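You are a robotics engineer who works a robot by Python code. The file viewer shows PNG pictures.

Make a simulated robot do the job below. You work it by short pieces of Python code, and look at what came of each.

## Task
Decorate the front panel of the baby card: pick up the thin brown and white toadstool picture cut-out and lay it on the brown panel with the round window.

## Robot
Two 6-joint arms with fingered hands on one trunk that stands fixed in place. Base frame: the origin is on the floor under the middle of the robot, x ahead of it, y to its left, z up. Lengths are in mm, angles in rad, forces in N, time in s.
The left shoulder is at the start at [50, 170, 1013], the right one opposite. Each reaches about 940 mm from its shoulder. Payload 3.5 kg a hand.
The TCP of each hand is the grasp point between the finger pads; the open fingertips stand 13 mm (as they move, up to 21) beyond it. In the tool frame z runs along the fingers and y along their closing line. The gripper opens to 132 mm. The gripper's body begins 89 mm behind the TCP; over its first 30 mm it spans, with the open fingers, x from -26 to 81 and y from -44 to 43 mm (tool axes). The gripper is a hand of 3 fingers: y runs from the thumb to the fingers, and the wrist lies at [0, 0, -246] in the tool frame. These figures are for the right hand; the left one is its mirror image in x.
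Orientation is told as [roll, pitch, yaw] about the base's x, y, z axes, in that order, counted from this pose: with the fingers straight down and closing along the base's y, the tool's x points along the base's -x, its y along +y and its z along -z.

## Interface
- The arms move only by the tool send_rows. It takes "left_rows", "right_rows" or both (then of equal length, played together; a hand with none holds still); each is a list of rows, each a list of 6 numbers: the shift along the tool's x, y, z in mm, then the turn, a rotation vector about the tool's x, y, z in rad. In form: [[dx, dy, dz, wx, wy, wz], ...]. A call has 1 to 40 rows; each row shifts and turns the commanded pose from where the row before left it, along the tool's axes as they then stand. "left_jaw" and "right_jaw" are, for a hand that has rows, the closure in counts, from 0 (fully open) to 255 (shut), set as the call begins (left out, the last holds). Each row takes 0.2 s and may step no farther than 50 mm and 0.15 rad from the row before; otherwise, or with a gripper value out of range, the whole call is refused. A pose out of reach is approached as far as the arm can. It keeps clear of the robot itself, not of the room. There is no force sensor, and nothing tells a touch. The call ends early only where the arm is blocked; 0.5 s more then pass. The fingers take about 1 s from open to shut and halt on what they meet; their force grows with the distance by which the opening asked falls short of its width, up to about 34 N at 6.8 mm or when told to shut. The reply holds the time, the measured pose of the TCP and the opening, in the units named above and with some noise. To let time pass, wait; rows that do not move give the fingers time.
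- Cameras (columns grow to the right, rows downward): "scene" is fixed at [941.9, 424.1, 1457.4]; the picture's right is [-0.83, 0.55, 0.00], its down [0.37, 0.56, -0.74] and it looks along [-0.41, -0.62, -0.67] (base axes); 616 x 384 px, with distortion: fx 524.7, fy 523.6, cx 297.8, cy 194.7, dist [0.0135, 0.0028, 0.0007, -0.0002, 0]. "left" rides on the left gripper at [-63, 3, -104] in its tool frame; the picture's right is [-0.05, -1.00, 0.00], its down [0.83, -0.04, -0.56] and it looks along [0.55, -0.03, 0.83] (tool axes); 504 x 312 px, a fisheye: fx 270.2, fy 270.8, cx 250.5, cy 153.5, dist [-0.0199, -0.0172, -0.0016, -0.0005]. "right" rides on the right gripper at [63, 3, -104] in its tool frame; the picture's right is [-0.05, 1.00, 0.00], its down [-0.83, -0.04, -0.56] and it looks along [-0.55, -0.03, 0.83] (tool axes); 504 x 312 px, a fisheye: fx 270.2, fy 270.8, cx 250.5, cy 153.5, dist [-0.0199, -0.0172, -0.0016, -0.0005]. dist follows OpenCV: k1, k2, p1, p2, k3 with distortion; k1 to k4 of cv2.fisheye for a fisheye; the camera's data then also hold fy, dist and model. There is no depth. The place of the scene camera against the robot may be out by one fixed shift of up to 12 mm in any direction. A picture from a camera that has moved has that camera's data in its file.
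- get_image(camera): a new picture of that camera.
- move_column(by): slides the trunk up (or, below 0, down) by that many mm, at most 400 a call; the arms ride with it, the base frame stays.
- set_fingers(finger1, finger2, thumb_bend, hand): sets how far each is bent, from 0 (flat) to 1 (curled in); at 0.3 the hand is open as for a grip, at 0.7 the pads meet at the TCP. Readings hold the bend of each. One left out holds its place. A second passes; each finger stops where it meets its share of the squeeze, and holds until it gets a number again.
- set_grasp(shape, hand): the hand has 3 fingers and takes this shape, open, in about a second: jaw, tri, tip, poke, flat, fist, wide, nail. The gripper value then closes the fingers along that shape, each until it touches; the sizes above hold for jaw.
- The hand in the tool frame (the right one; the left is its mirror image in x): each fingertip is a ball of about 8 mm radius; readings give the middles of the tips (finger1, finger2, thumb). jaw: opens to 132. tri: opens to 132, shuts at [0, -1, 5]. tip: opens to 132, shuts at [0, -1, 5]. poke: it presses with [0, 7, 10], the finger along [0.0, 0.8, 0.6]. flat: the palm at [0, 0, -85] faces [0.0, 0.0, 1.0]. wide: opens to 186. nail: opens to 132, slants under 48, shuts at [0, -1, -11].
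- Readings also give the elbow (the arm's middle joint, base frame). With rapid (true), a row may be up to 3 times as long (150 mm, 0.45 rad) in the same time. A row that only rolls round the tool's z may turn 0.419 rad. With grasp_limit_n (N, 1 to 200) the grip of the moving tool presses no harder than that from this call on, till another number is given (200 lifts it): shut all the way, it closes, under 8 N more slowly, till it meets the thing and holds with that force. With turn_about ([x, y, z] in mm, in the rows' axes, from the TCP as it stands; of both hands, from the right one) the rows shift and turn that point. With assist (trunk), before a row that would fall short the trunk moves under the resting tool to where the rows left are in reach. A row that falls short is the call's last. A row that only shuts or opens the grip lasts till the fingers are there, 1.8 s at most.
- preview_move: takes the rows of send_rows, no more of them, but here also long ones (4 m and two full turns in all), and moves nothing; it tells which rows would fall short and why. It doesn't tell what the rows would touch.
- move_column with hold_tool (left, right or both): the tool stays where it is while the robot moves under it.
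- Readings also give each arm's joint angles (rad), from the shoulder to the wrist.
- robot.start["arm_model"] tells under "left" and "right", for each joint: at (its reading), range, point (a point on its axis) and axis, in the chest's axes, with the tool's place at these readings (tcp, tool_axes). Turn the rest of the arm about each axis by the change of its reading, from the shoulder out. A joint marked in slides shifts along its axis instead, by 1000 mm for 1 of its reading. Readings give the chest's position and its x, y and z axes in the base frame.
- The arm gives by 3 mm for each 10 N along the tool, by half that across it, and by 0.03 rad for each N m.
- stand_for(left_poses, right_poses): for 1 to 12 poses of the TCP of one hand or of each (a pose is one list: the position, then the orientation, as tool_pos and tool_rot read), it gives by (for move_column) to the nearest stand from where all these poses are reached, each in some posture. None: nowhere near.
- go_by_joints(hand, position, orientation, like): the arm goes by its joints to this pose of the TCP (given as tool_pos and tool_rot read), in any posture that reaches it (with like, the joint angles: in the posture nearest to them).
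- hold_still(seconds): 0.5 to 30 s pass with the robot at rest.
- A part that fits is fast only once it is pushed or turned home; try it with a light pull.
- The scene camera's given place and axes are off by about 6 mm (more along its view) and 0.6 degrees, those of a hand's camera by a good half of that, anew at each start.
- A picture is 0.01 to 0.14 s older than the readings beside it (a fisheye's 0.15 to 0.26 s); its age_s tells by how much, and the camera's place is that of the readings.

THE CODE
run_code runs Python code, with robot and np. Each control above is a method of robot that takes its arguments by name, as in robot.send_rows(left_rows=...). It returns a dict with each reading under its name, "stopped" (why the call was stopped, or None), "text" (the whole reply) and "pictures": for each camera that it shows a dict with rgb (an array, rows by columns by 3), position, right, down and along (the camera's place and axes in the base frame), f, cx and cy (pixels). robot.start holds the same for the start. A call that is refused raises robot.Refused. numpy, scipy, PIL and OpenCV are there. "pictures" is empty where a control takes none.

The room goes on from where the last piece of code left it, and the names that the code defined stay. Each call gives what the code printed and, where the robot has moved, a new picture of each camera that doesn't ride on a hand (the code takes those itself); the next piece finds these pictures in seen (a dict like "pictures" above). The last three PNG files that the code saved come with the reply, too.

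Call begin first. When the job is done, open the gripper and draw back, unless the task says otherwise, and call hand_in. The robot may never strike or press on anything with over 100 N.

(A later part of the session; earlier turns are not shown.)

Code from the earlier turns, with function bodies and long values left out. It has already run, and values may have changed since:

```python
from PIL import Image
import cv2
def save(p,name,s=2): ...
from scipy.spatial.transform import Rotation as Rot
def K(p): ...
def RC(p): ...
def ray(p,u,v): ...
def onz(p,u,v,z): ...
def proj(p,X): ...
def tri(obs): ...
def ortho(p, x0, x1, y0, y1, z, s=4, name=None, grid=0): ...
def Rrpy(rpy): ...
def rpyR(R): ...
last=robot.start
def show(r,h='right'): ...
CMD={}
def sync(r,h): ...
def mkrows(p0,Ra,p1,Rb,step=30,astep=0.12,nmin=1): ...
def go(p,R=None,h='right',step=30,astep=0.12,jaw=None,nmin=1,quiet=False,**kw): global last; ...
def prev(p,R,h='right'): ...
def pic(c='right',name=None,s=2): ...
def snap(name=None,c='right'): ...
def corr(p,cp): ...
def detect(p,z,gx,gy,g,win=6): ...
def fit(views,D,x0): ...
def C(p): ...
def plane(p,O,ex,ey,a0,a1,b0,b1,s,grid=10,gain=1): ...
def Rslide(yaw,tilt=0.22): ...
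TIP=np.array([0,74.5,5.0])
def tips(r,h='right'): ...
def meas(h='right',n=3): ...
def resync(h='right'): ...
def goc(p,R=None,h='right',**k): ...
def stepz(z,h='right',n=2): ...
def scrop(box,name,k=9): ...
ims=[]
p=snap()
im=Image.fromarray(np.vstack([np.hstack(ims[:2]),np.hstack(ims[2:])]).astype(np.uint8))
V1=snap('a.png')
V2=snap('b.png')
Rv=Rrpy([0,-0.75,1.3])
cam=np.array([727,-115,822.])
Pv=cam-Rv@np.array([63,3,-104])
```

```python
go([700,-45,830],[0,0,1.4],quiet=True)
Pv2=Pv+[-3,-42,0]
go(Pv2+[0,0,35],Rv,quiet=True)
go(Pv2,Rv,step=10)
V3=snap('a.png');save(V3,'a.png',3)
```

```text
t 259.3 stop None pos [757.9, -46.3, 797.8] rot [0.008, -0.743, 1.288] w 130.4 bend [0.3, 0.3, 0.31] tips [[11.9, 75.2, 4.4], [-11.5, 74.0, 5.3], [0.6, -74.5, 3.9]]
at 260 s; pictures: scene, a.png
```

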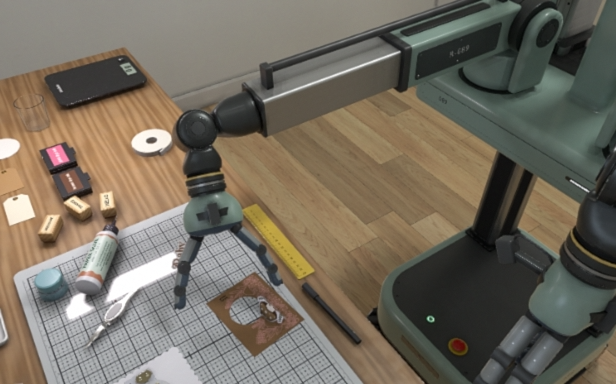

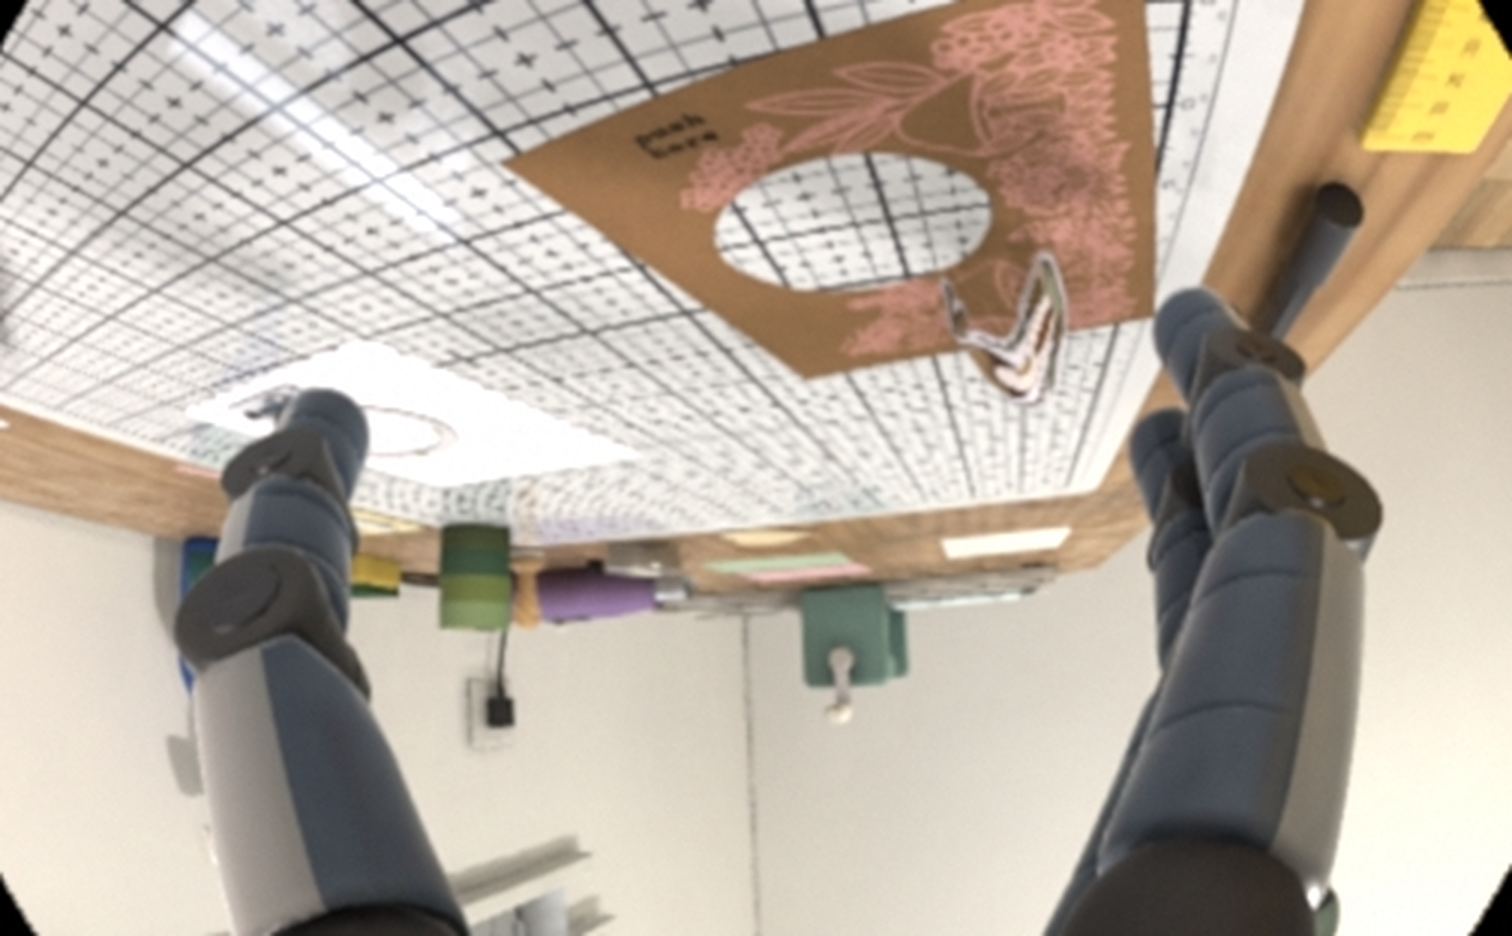

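```python
print([l for l in last['text'].split('\n') if 'short' in l or 'joint' in l])
def crop(p,box,k):
    im=Image.fromarray(np.array(p['rgb']).astype(np.uint8)).crop(box).resize(((box[2]-box[0])*k,(box[3]-box[1])*k),Image.BICUBIC)
    a=np.array(im)
    for x in range(int(np.ceil(box[0]/10)*10),box[2],10):
        c=int((x-box[0]+.5)*k);cv2.line(a,(c,0),(c,10),(255,0,0),1);cv2.putText(a,str(x),(c-12,22),0,0.4,(255,0,0),1)
    for y in range(int(np.ceil(box[1]/10)*10),box[3],10):
        r=int((y-box[1]+.5)*k);cv2.line(a,(0,r),(10,r),(255,0,0),1);cv2.putText(a,str(y),(12,r+4),0,0.4,(255,0,0),1)
    return a
Image.fromarray(np.hstack([crop(V1,(215,50,290,170),7),crop(V2,(190,110,265,230),7),crop(V3,(295,50,370,170),7)])).save('a.png')
im=plane(C(V3),np.array([715,12,756.5]),np.array([-0.995,-0.1,0]),np.array([0,0,-1.]),-40,40,-35,15,12)
Image.fromarray(im).save('b.png')
```

```text
['left_joint angles: [0.295, 1.876, 0.0, 0.103, 0.042, -1.663, -0.185]', 'right_joint angles: [0.054, 1.52, 0.0, 0.244, 0.737, -1.388, -3.007]', 'right hand out of reach, approached as far as the arm can: row 4 (row 4: joint 6 at its end (1 is at the shoulder); short by 10.0 mm and 0.017 rad)', "right joints allow a turn about the tool's z of: [5.934, 0.0]"]
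at 260 s; pictures: a.png, b.png
```

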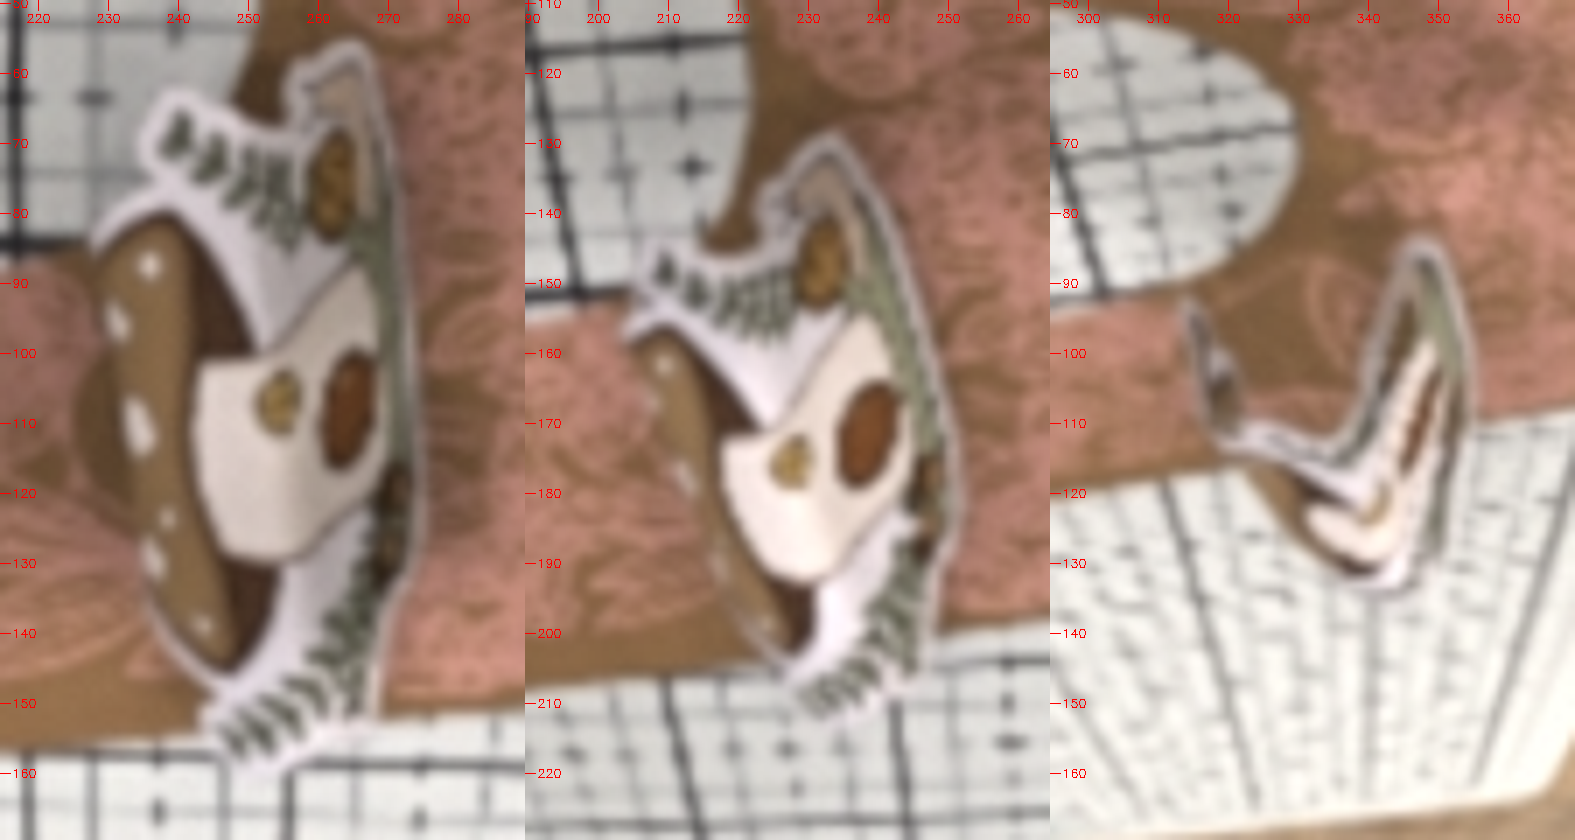

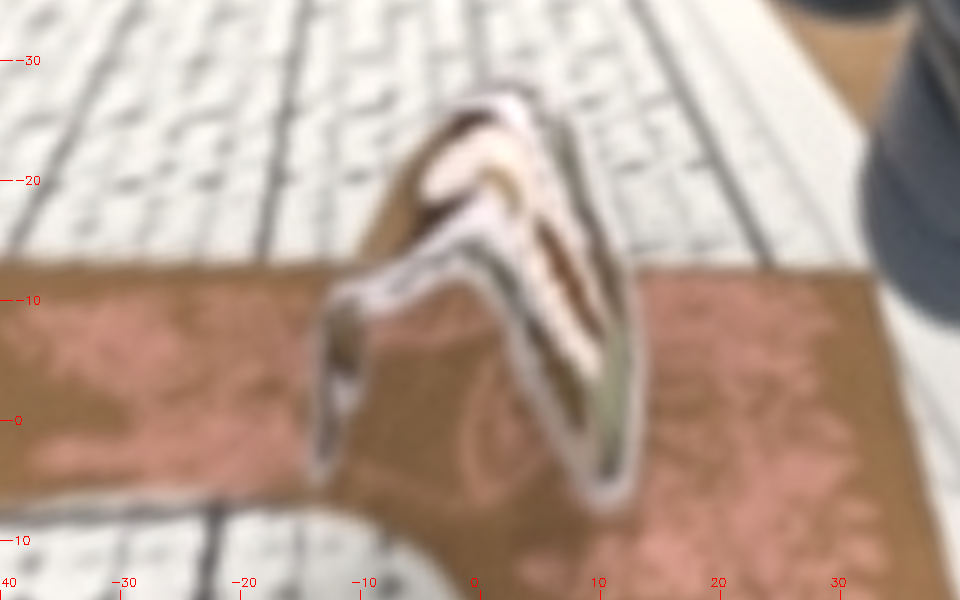

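```python
a,b,c=C(V1),C(V2),C(V3)
F={'window':[(a,254.5,107.5),(b,227.5,175.5),(c,341,122)],'door':[(a,264,108),(b,238.5,172),(c,347,111)],'snail':[(a,262,76),(b,231.5,147),(c,344,98)],
'spotR':[(a,236,87.5),(b,209.5,161.5)],'spotL':[(a,243.5,139),(b,224,199)],'fernR':[(a,240,69),(b,209.5,148)],'fernL':[(a,248,155),(b,231,210)],
'stemTR':[(a,243.5,101.5),(b,218,172),(c,331.5,122.5)],'corner':[(a,265,56),(b,233,129.5),(c,347.5,84)],'kinkR':[(a,253,100.5),(b,226,171)],'kinkL':[(a,255,130),(b,230,192.5)]}
for k,o in F.items():
    X,e=tri(o);print(k,X.round(1),e)
print('chimney foot',onz(c,314.5,92.5,756.8),'base foot',onz(a,274,110,756.8),onz(a,274,130,756.8),onz(a,271,80,756.8))
for nm,uv in dict(TR=(199,127),BR=(511,35),BL=(576,387),TL=(333,421)).items(): print(nm,onz(b,uv[0]/2-.25,uv[1]/2-.25,756.8).round(1))
```

```text
window [714.2   3.4 779.1] [0.3, 0.9, 0.6]
door [708.7   7.3 770.8] [0.4, 0.7, 0.3]
snail [710.8 -10.6 769.4] [0.4, 1.0, 0.6]
spotR [723.6  -8.3 781.2] [0.2, 0.2]
spotL [719.   20.1 782.3] [0.0, 0.0]
fernR [721.9 -18.2 782.5] [0.2, 0.2]
fernL [716.1  31.  781.4] [0.2, 0.2]
stemTR [7.199e+02 1.000e-01 7.796e+02] [0.3, 0.6, 0.2]
corner [709.  -20.6 765.7] [0.6, 1.2, 1.4]
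kinkR [714.9  -2.2 782.6] [0.0, 0.0]
kinkL [713.7  12.5 785.4] [0.5, 0.5]
chimney foot [727.76223943   2.20794545 756.8       ] base foot [701.39573189  14.18144308 756.8       ] [700.27123076  27.97596059 756.8       ] [704.57992764  -4.82107924 756.8       ]
TR [791.1 -70.  756.8]
BR [692.7 -83.1 756.8]
BL [675.9  41.5 756.8]
TL [774.3  55.4 756.8]
at 260 s; pictures: none, as the robot has not moved
```

```python
resync('right')
Rv=Rrpy([0,-0.6,1.15])
cam=np.array([735,-195,840.]);Pv=cam-Rv@np.array([63,3,-104]);print(Pv)
p0,R_0=CMD['right']
go(p0+[0,0,30],Rv,step=10)
print(prev(Pv+[0,0,25],Rv))
go(Pv+[0,0,25],Rv,step=15)
r=robot.set_grasp(shape='wide',hand='right')
t=prev(Pv,Rv);print(t)
if 'every row' in t: go(Pv,Rv,step=10)
RsL=Rslide(-np.pi/2+0.13)
print(prev(np.array([717,7,830])-RsL@TIP,RsL,'left'))
V4=snap('a.png')
```

```text
[782.96559685 -95.16518724 789.73757187]
t 262.6 stop None pos [757.8, -45.2, 828.4] rot [-0.007, -0.606, 1.153] w 130.4 bend [0.3, 0.3, 0.31] tips [[11.9, 75.2, 4.4], [-11.5, 74.0, 5.3], [0.6, -74.5, 3.9]]
every row is in reach
right fingertips at the last pose, as now bent (base frame): [[712.0, -70.0, 804.0], [720.0, -52.0, 818.0], [852.0, -123.0, 813.0]]
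t 263.9 stop None pos [782.4, -93.3, 815.1] rot [-0.004, -0.6, 1.149] w 130.4 bend [0.3, 0.3, 0.31] tips [[11.9, 75.2, 4.4], [-11.5, 74.0, 5.3], [0.6, -74.5, 3.9]]
every row is in reach
right fingertips at the last pose, as now bent (base frame): [[682.0, -68.0, 794.0], [691.0, -50.0, 807.0], [871.0, -143.0, 803.0]]
t 266.1 stop None pos [782.7, -94.1, 792.0] rot [-0.006, -0.6, 1.152] w 185.6 bend [0.01, 0.02, 0.0] tips [[12.1, 103.6, -13.1], [-11.4, 101.8, -11.7], [-0.1, -102.1, -16.0]]
every row is in reach
left fingertips at the last pose, as now bent (base frame): [[718.0, -4.0, 830.0], [715.0, 20.0, 830.0], [664.0, 1.0, 860.0]]
at 267 s; pictures: scene, a.png
```

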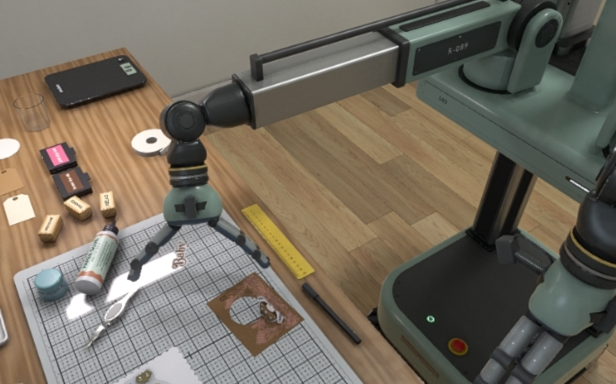

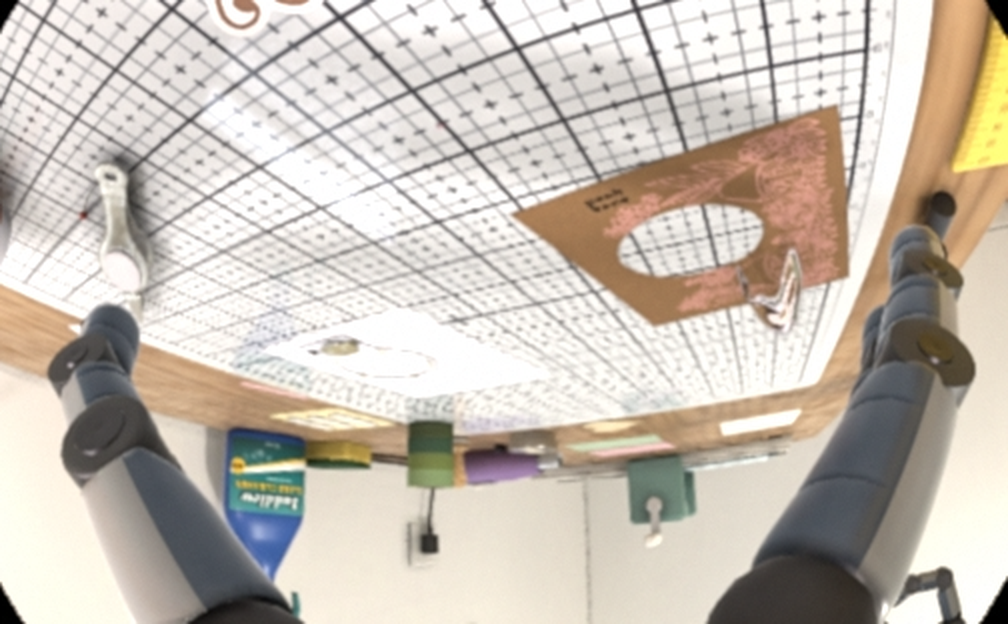

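```python
def lt(x,y,z,step=4,**k): return go(np.array([x,y,z])-RsL@TIP,RsL,'left',step=step,quiet=True,**k)
lt(700,120,900,step=25);lt(717,7,830,step=15)
goc(np.array([717,7,795])-RsL@TIP,RsL,'left',step=8)
def side(p=None,yc=7,xc=715):
    if p is None:p=pic('right')
    return plane(C(p),np.array([xc,yc,756.5]),np.array([-0.993,-0.12,0]),np.array([0,0,-1.]),-45,45,-45,15,8)
def both(name='a.png'):
    robot.hold_still(seconds=0.5)
    p=pic('right');q=pic('left')
    A=side(p);B=crop(q,(40,60,220,180),4)
    im=np.hstack([A,B])
    if name: Image.fromarray(im).save(name)
    return im
both();
```

```text
at [643.3  -2.  782.7] [ 0.22   0.    -1.443] tips [[717.7, -4.5, 793.9], [713.6, 18.7, 793.9], [663.2, 0.5, 823.5]] w 48.2
at 277 s; pictures: scene, a.png
```

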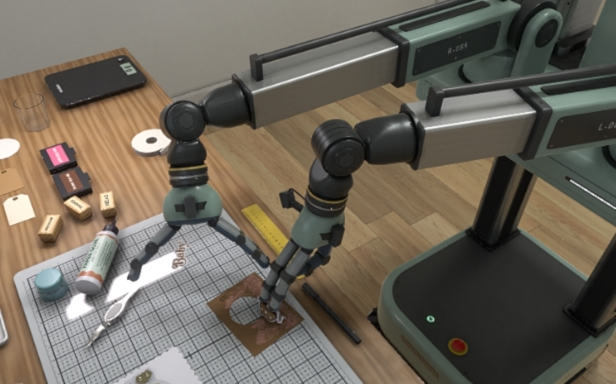

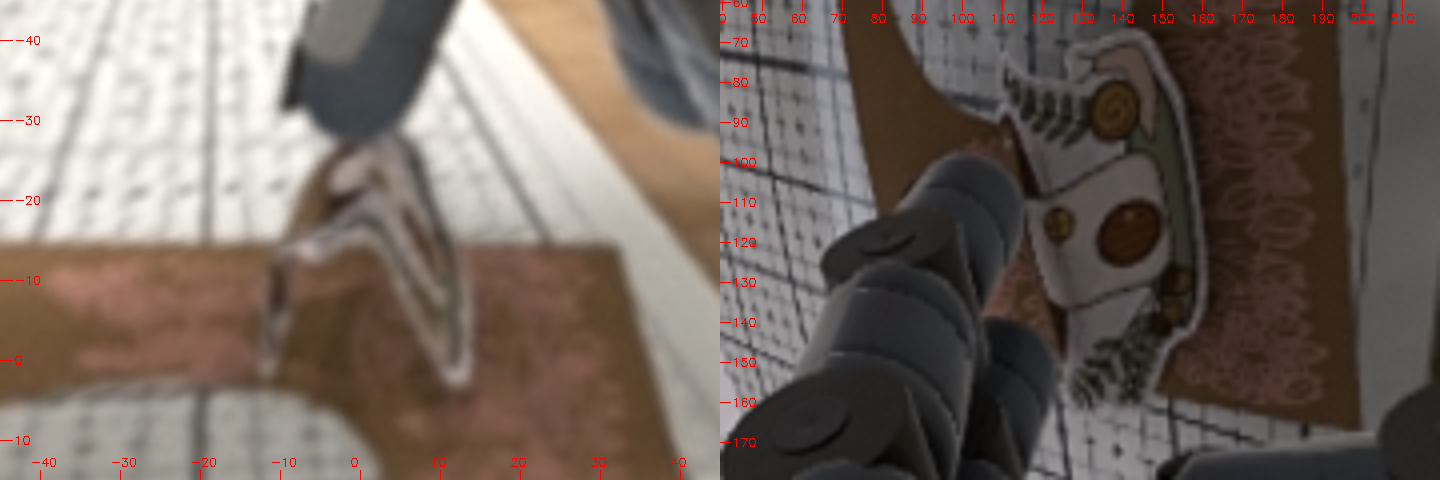

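```python
fd=np.array([-0.12,0.993,0])
cx,cy=717.0,7.0
lt(cx,cy,788,step=2);i1=both(None)
lt(cx,cy,785.5,step=1);i2=both(None)
lt(cx+6*fd[0],cy+6*fd[1],785,step=1.5);i3=both(None)
Image.fromarray(np.vstack([i1,i2,i3])).save('a.png')
show(last,'left')
```

```text
t 281.1 stop None pos [642.0, 3.3, 774.6] rot [0.222, -0.001, -1.444] w 48.3 bend [0.29, 0.3, 1.0] tips [[-11.9, 75.3, 4.5], [11.6, 73.1, 4.9], [-0.1, 28.5, -35.5]]
at 282 s; pictures: scene, a.png
```

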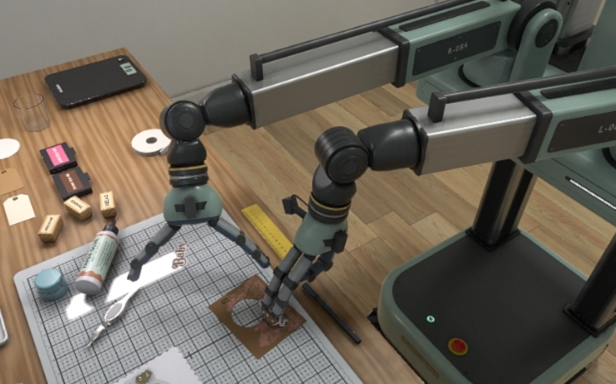

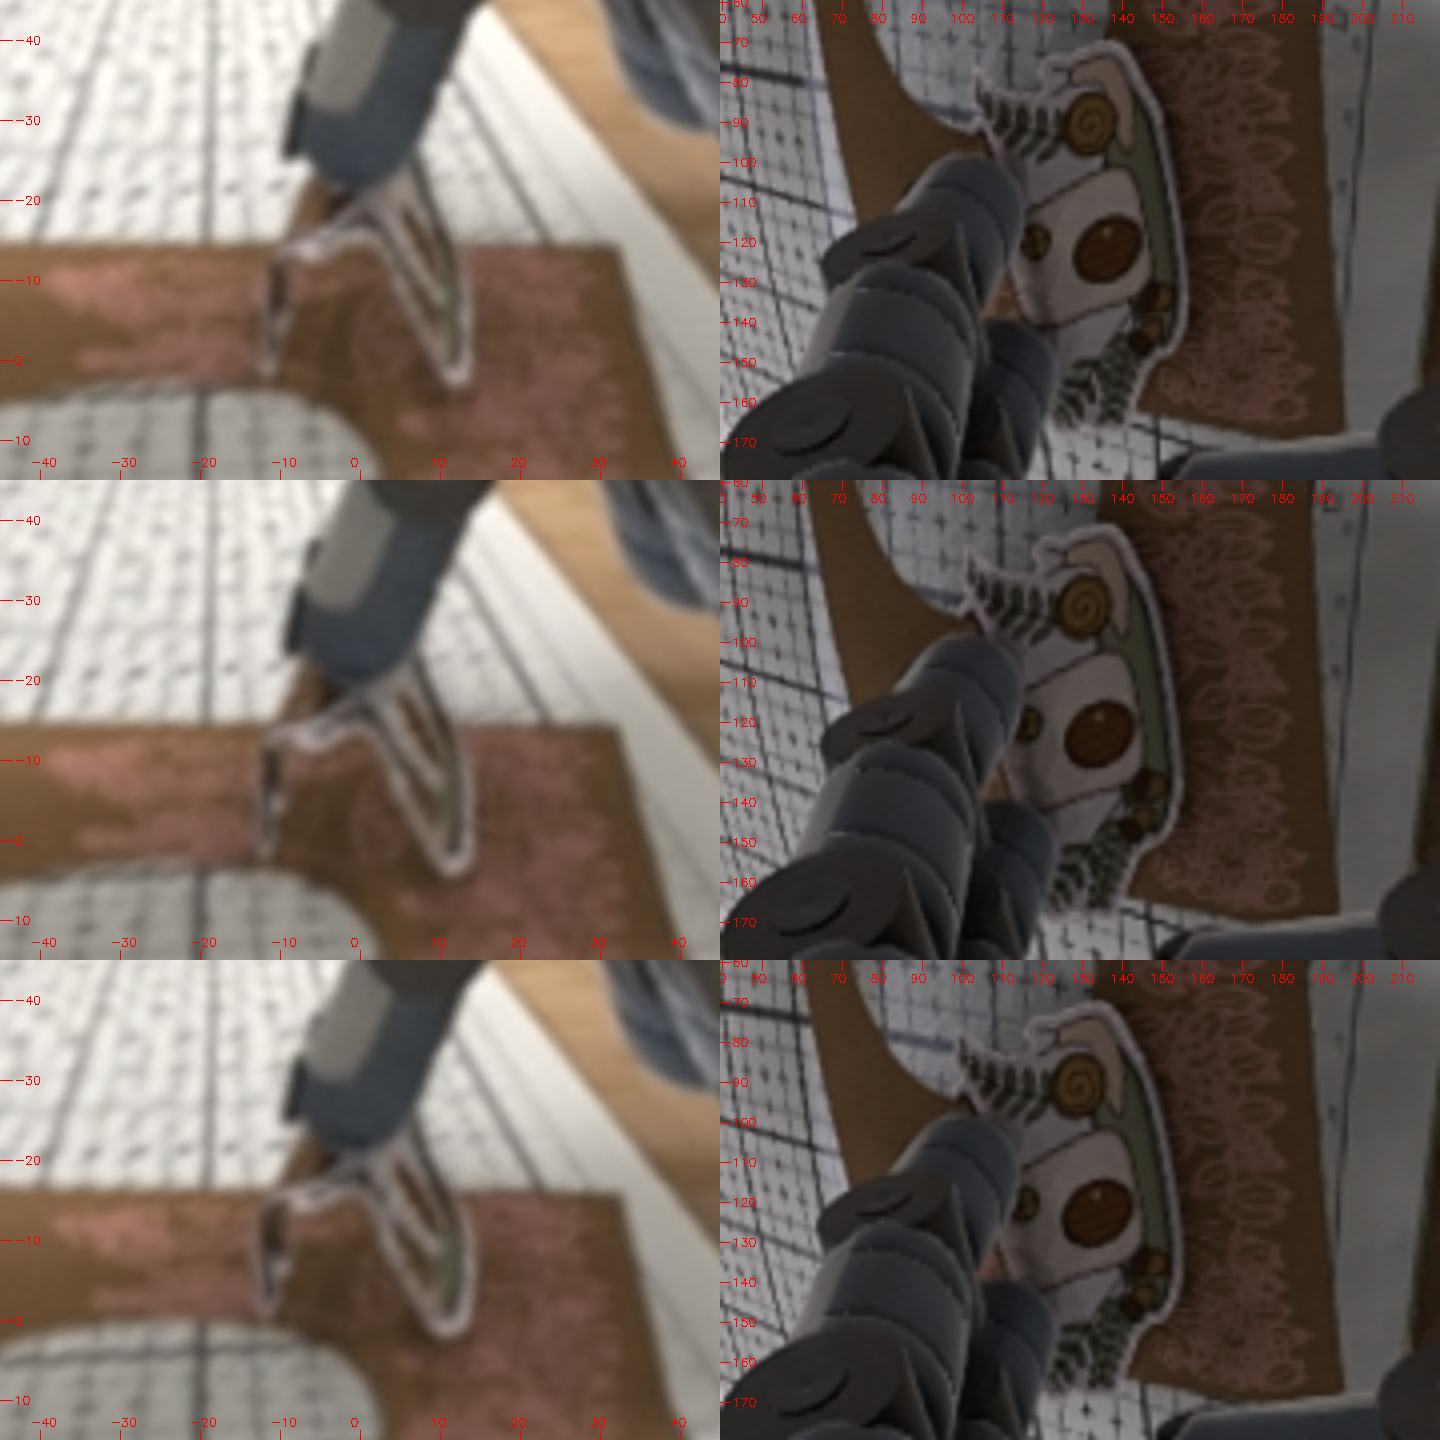

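```python
lt(cx,cy,785.3,step=1.5);lt(cx,cy,797,step=2)
go(Pv+[0,0,20],Rv,step=10,quiet=True)
r=robot.set_fingers(finger1=0.0,finger2=0.0,thumb_bend=1.0,hand='right')
r=robot.hold_still(seconds=1);show(r)
pm,Rm,t=resync('right');T1=t[0].copy();print(T1)
def rt(x,y,z,step=4,**k): return go(np.array([x,y,z])-Rv@T1,Rv,'right',step=step,quiet=True,**k)
print(prev(np.array([727,-65,764])-Rv@T1,Rv))
rt(727,-65,800,step=10)
goc(np.array([727,-65,774])-Rv@T1,Rv,step=6)
both('a.png');pic('right','b.png');
```

```text
t 287.8 stop None pos [782.4, -94.5, 811.4] rot [-0.006, -0.6, 1.15] w 159.4 bend [0.0, 0.0, 0.21] tips [[12.0, 103.7, -13.3], [-12.1, 102.9, -12.6], [0.3, -69.1, 5.7]]
[ 12.  103.7 -13.3]
right hand would fall short: row 1, 2 (row 1: joint 3 at its end (1 is at the shoulder); short by 5.0 mm and 0.0 rad; no clear posture reaches the last pose from here; it does with the tool turned by [-0.175, -0.401, -0.297] rad about the base axes; with assist the robot looks for a place from which the rows are in reach)
right fingertips at the last pose, as now bent (base frame): [[726.0, -65.0, 764.0], [736.0, -46.0, 776.0], [871.0, -102.0, 749.0]]
at [802.6 -92.8 775.3] [-0.006 -0.6    1.15 ] tips [[700.9, -66.0, 779.0], [709.9, -47.8, 792.0], [769.4, -98.6, 802.2]] w 64.1
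at 297 s; pictures: scene, a.png, b.png
```

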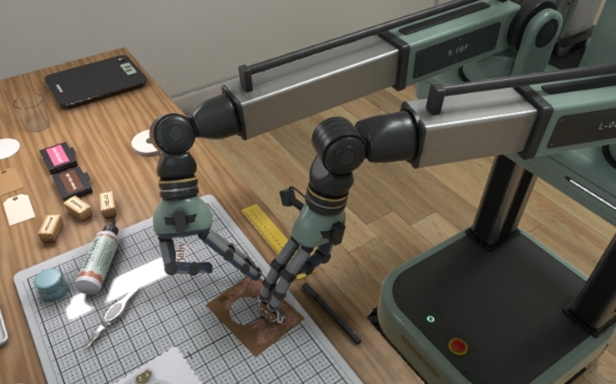

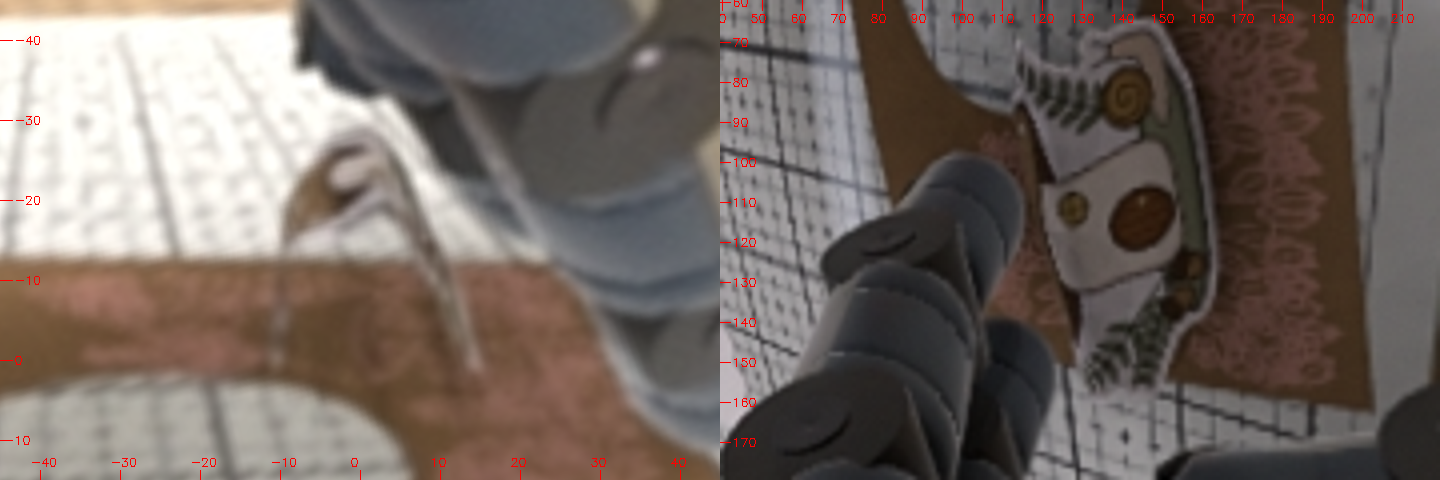

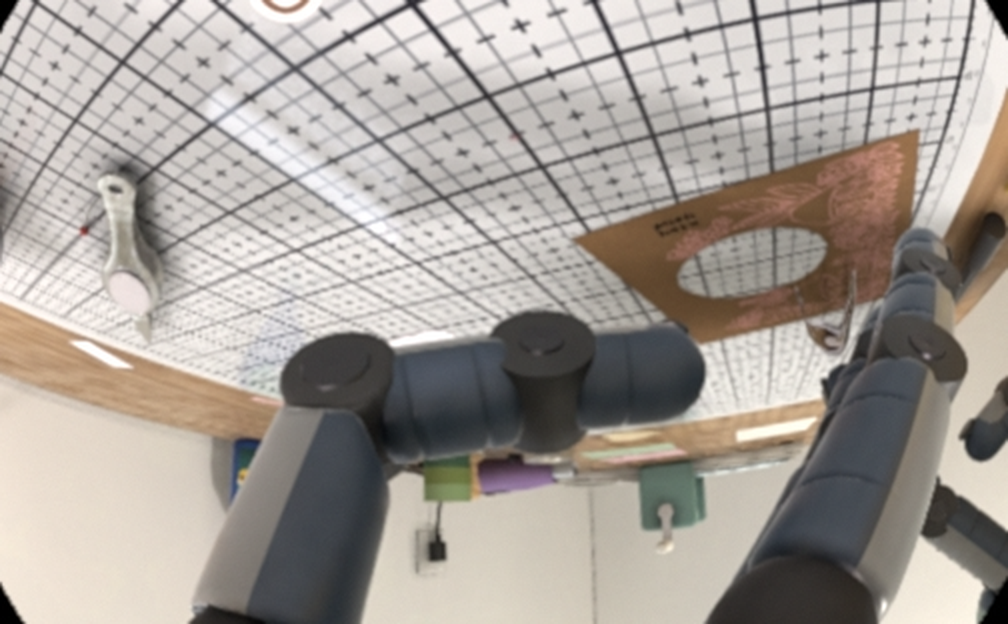

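```python
pm,Rm,t=resync('right');print(t)
Rv=Rot.from_euler('y',-0.17).as_matrix()@Rrpy([0,-0.6,1.12])
tt=prev(np.array([728,-65,764])-Rv@T1,Rv);print(tt)
if 'every row' in tt:
    rt(705,-66,785,step=6)
    goc(np.array([728,-65,774])-Rv@T1,Rv,step=6)
    both('a.png');pic('right','b.png')
```

```text
[[ 12.  103.7 -13.3]
 [-12.1 102.9 -12.6]
 [  0.3  27.7 -33. ]]
every row is in reach
right fingertips at the last pose, as now bent (base frame): [[727.0, -66.0, 768.0], [735.0, -48.0, 781.0], [791.0, -100.0, 802.0]]
at [828.2 -93.9 787.5] [-0.198 -0.667  1.239] tips [[728.0, -64.5, 774.3], [735.2, -46.6, 788.8], [790.9, -98.9, 808.5]] w 64.1
at 305 s; pictures: scene, a.png, b.png
```

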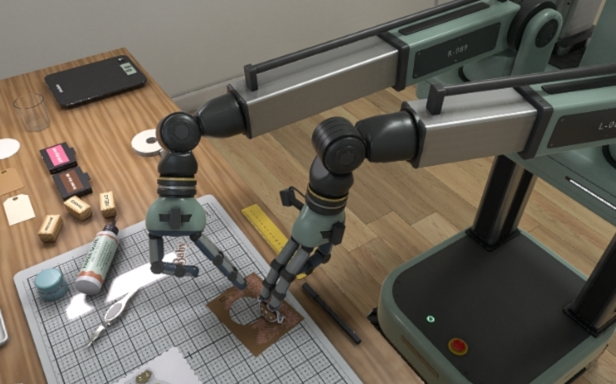

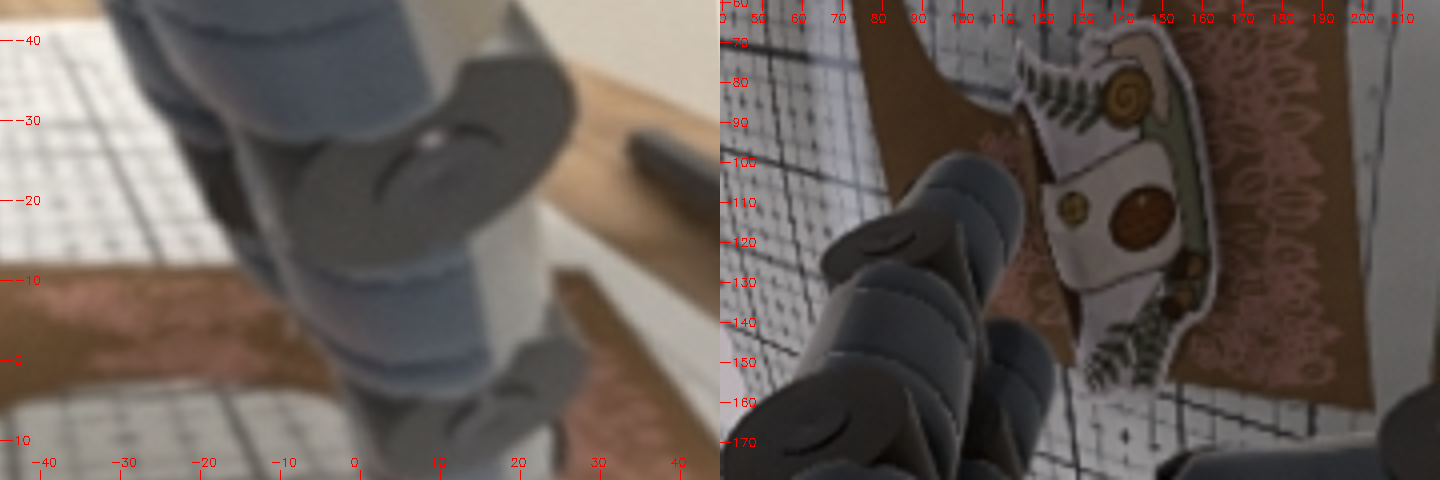

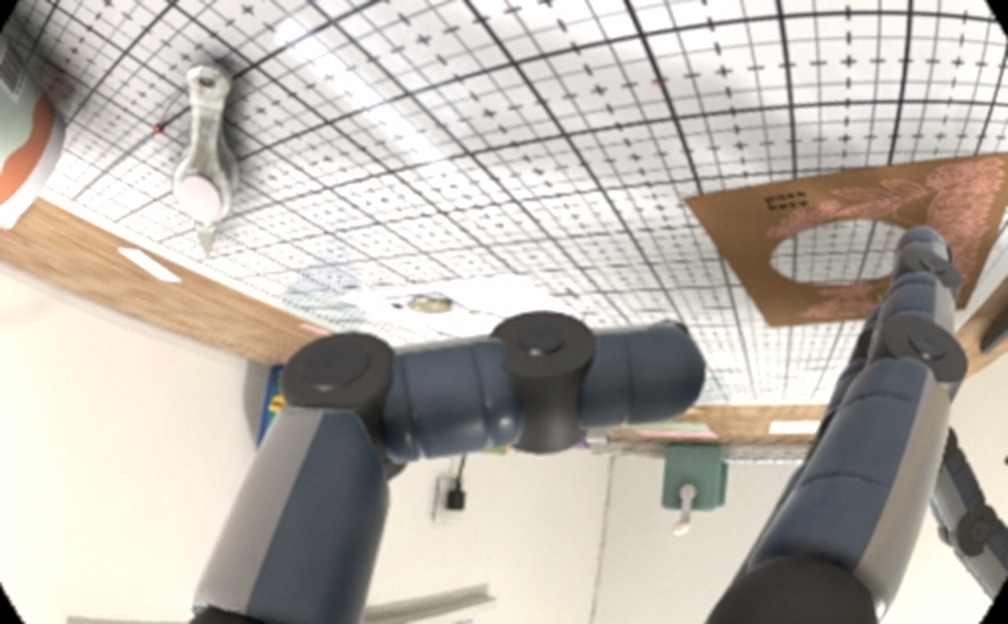

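```python
HX,HY=734,-64
tt=prev(np.array([HX,HY,762])-Rv@T1,Rv);print(tt)
assert 'every row' in tt
rt(HX,HY,770)
for z in [766,764.5,763,762]:
    stepz(z-(Rv@T1)[2],'right',n=1)
lt(cx,cy,788,step=3);lt(cx,cy,786,step=1)
i1=crop(pic('left'),(40,60,220,180),4)
lt(cx+14*fd[0],cy+14*fd[1],783,step=1.5)
robot.hold_still(seconds=0.5)
i2=crop(pic('left'),(40,60,220,180),4)
Image.fromarray(np.hstack([i1,i2])).save('a.png')
scrop((200,260,320,370),'b.png');show(last,'left')
```

```text
every row is in reach
right fingertips at the last pose, as now bent (base frame): [[733.0, -64.0, 764.0], [741.0, -45.0, 777.0], [797.0, -97.0, 797.0]]
cmd 778.9 meas [832.3 -92.2 780.1] dz 1.2 [-0.198 -0.667  1.239] tipz [766.9 781.4 801.1] t [[12.0, 103.7, -13.3], [-12.1, 102.9, -12.6], [0.3, 27.7, -33.0]] [0.0, 0.0, 1.0]
cmd 777.4 meas [834.3 -92.1 778.9] dz 1.5 [-0.198 -0.667  1.239] tipz [765.7 780.2 799.9] t [[12.0, 103.7, -13.3], [-12.1, 102.9, -12.6], [0.3, 27.7, -33.0]] [0.0, 0.0, 1.0]
cmd 775.9 meas [833.9 -93.1 778.9] dz 3.0 [-0.198 -0.667  1.239] tipz [765.7 780.2 799.9] t [[12.0, 103.7, -13.3], [-12.1, 102.9, -12.6], [0.3, 27.7, -33.0]] [0.0, 0.0, 1.0]
cmd 774.9 meas [834.  -92.7 776.2] dz 1.3 [-0.198 -0.667  1.239] tipz [763.  777.5 797.2] t [[12.0, 103.7, -13.3], [-12.1, 102.9, -12.6], [0.3, 27.7, -33.0]] [0.0, 0.0, 1.0]
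t 314.0 stop None pos [640.1, 11.0, 772.6] rot [0.223, 0.0, -1.443] w 48.3 bend [0.29, 0.29, 1.0] tips [[-11.9, 76.1, 4.9], [11.5, 75.2, 4.8], [-0.1, 28.5, -35.5]]
at 315 s; pictures: scene, a.png, b.png
```

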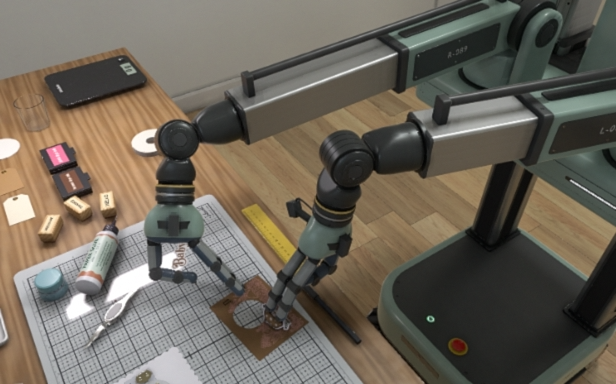

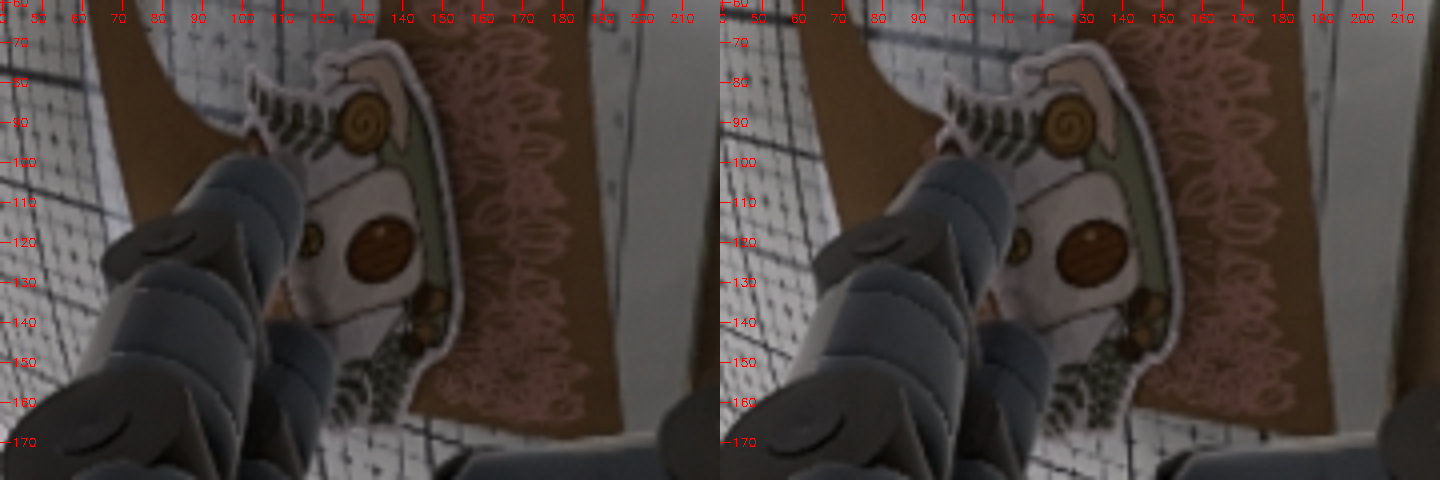

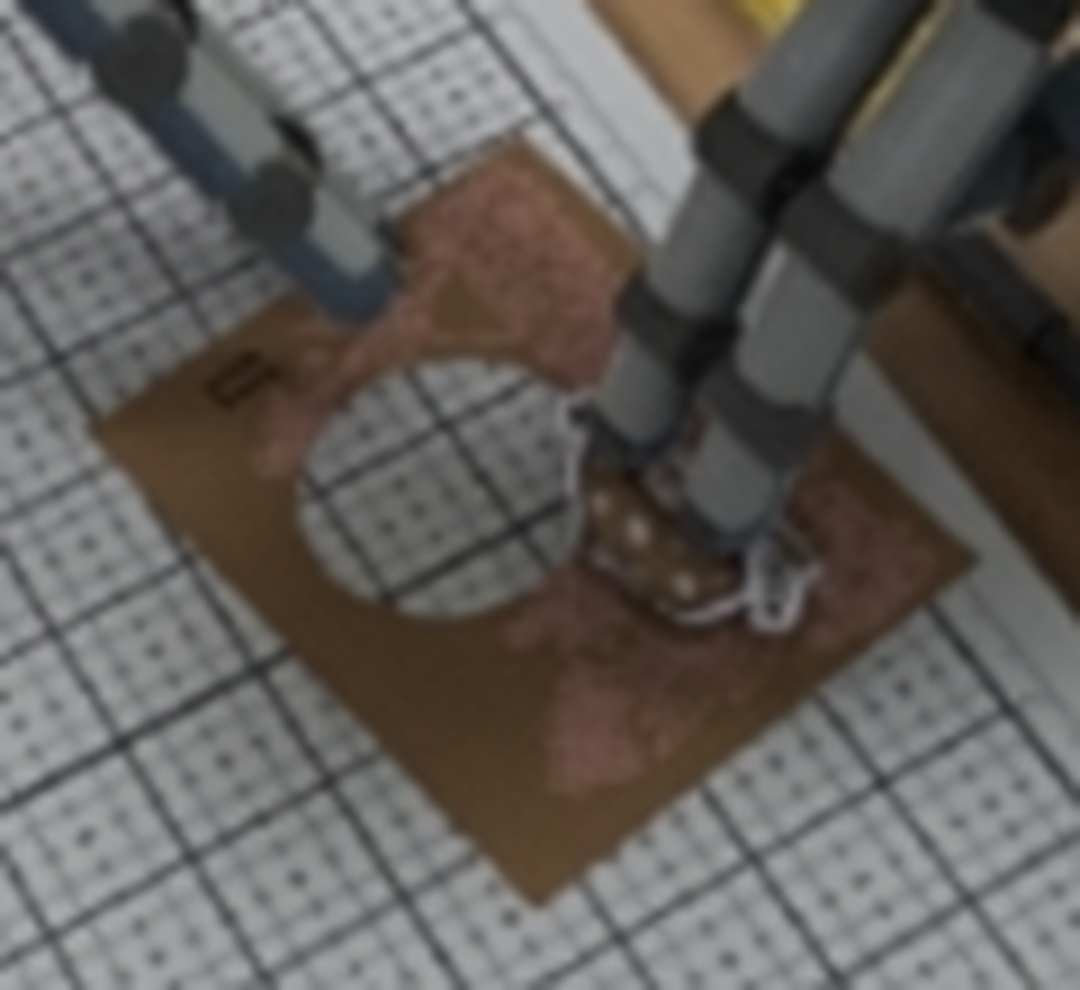

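```python
rt(HX,HY,776,step=4);rt(703,-68,780,step=8)
i1=both(None)
lt(cx,cy,783,step=1.5)
i2=both(None)
lt(cx,cy,797,step=2)
i3=both(None)
Image.fromarray(np.vstack([i1,i2,i3])).save('a.png')
```

```text
at 322 s; pictures: scene, a.png
```

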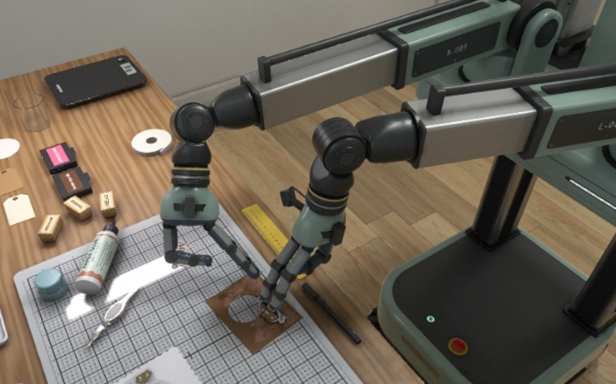

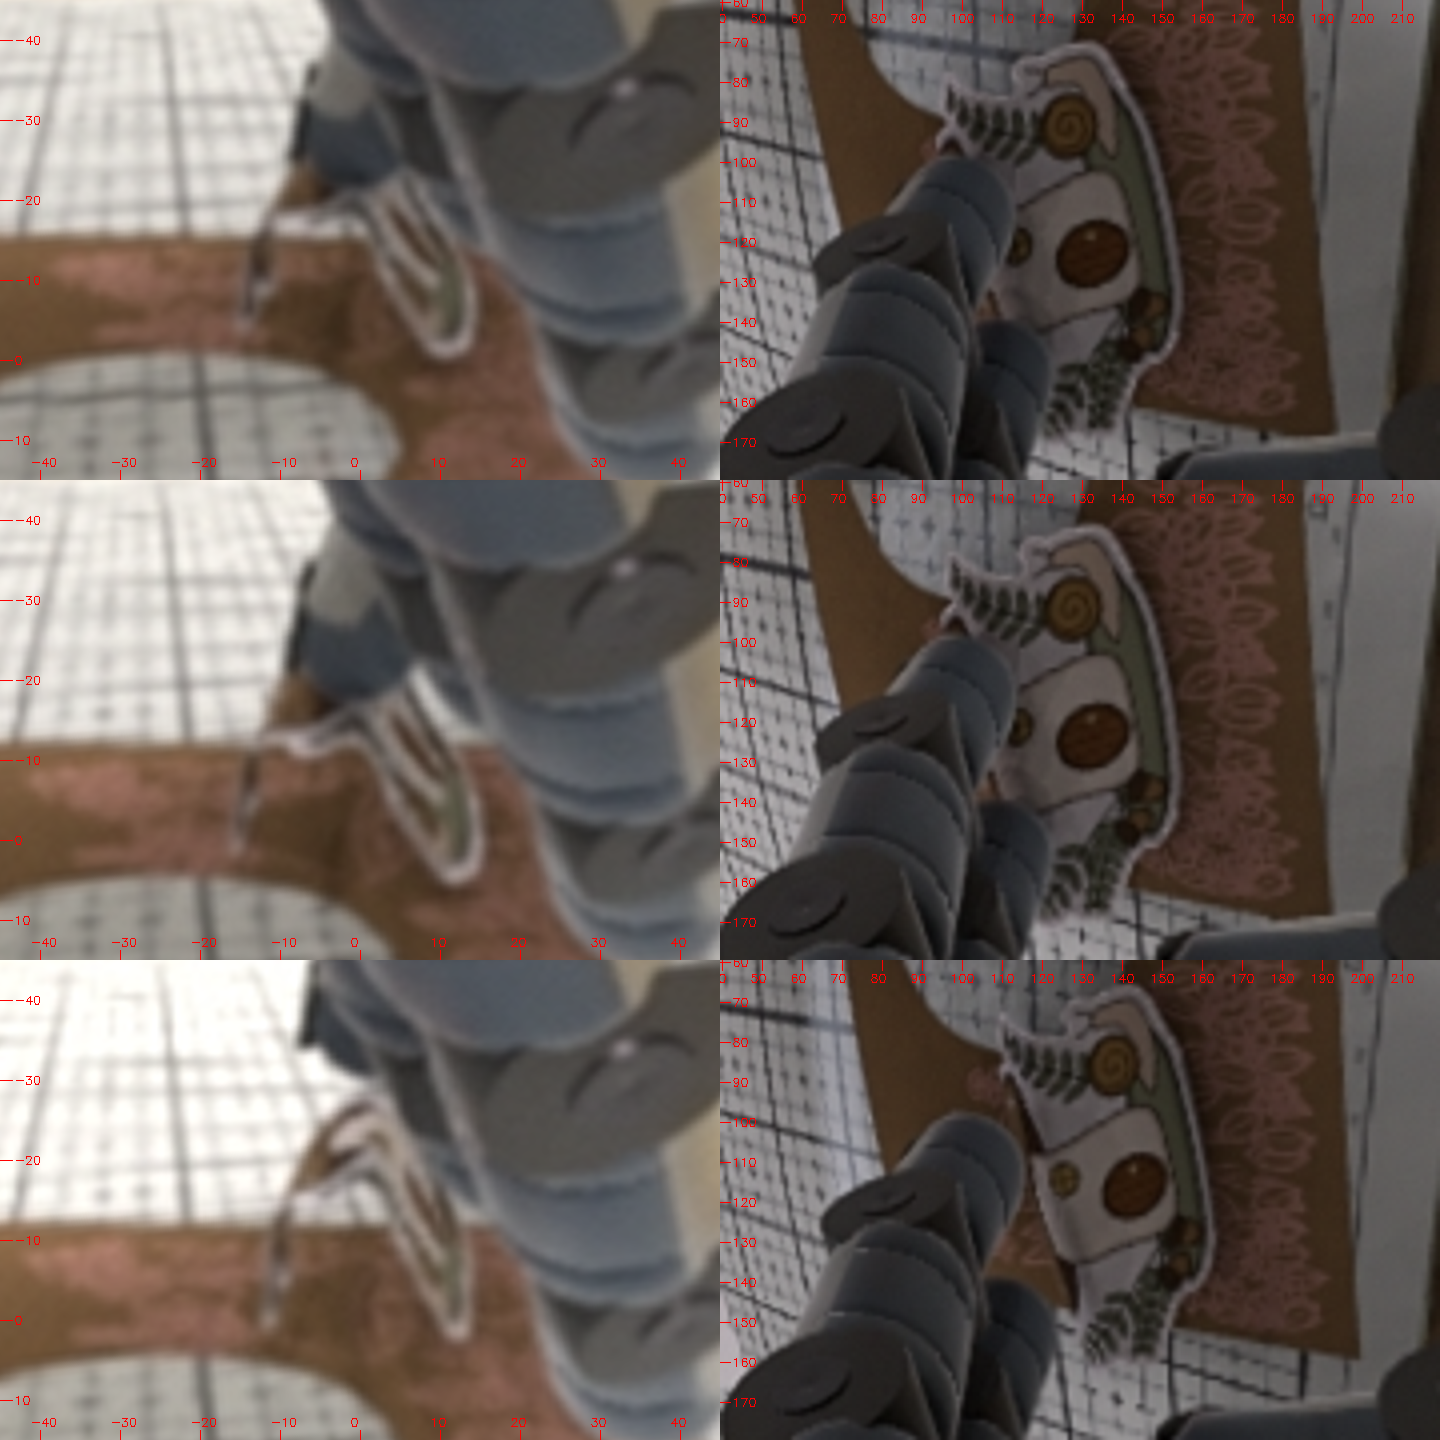

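```python
lt(cx,cy,788,step=3);lt(cx,cy,784,step=1)
ims=[]
def strokes(zs,amp=6,dx=0):
    global cx
    for k,z in enumerate(zs):
        s=amp*(1 if k%2==0 else -1)
        cx+=dx
        lt(cx+s*fd[0],cy+s*fd[1],z,step=2)
    lt(cx,cy,zs[-1],step=2)
strokes([783,782]);ims.append(both(None))
strokes([781,780]);ims.append(both(None))
strokes([779,778]);ims.append(both(None))
Image.fromarray(np.vstack(ims)).save('a.png');show(last,'left')
```

```text
t 338.1 stop None pos [642.1, -2.6, 768.7] rot [0.224, 0.001, -1.444] w 48.5 bend [0.28, 0.29, 1.0] tips [[-12.1, 75.7, 5.2], [11.5, 74.6, 4.7], [-0.1, 28.5, -35.5]]
at 339 s; pictures: scene, a.png
```

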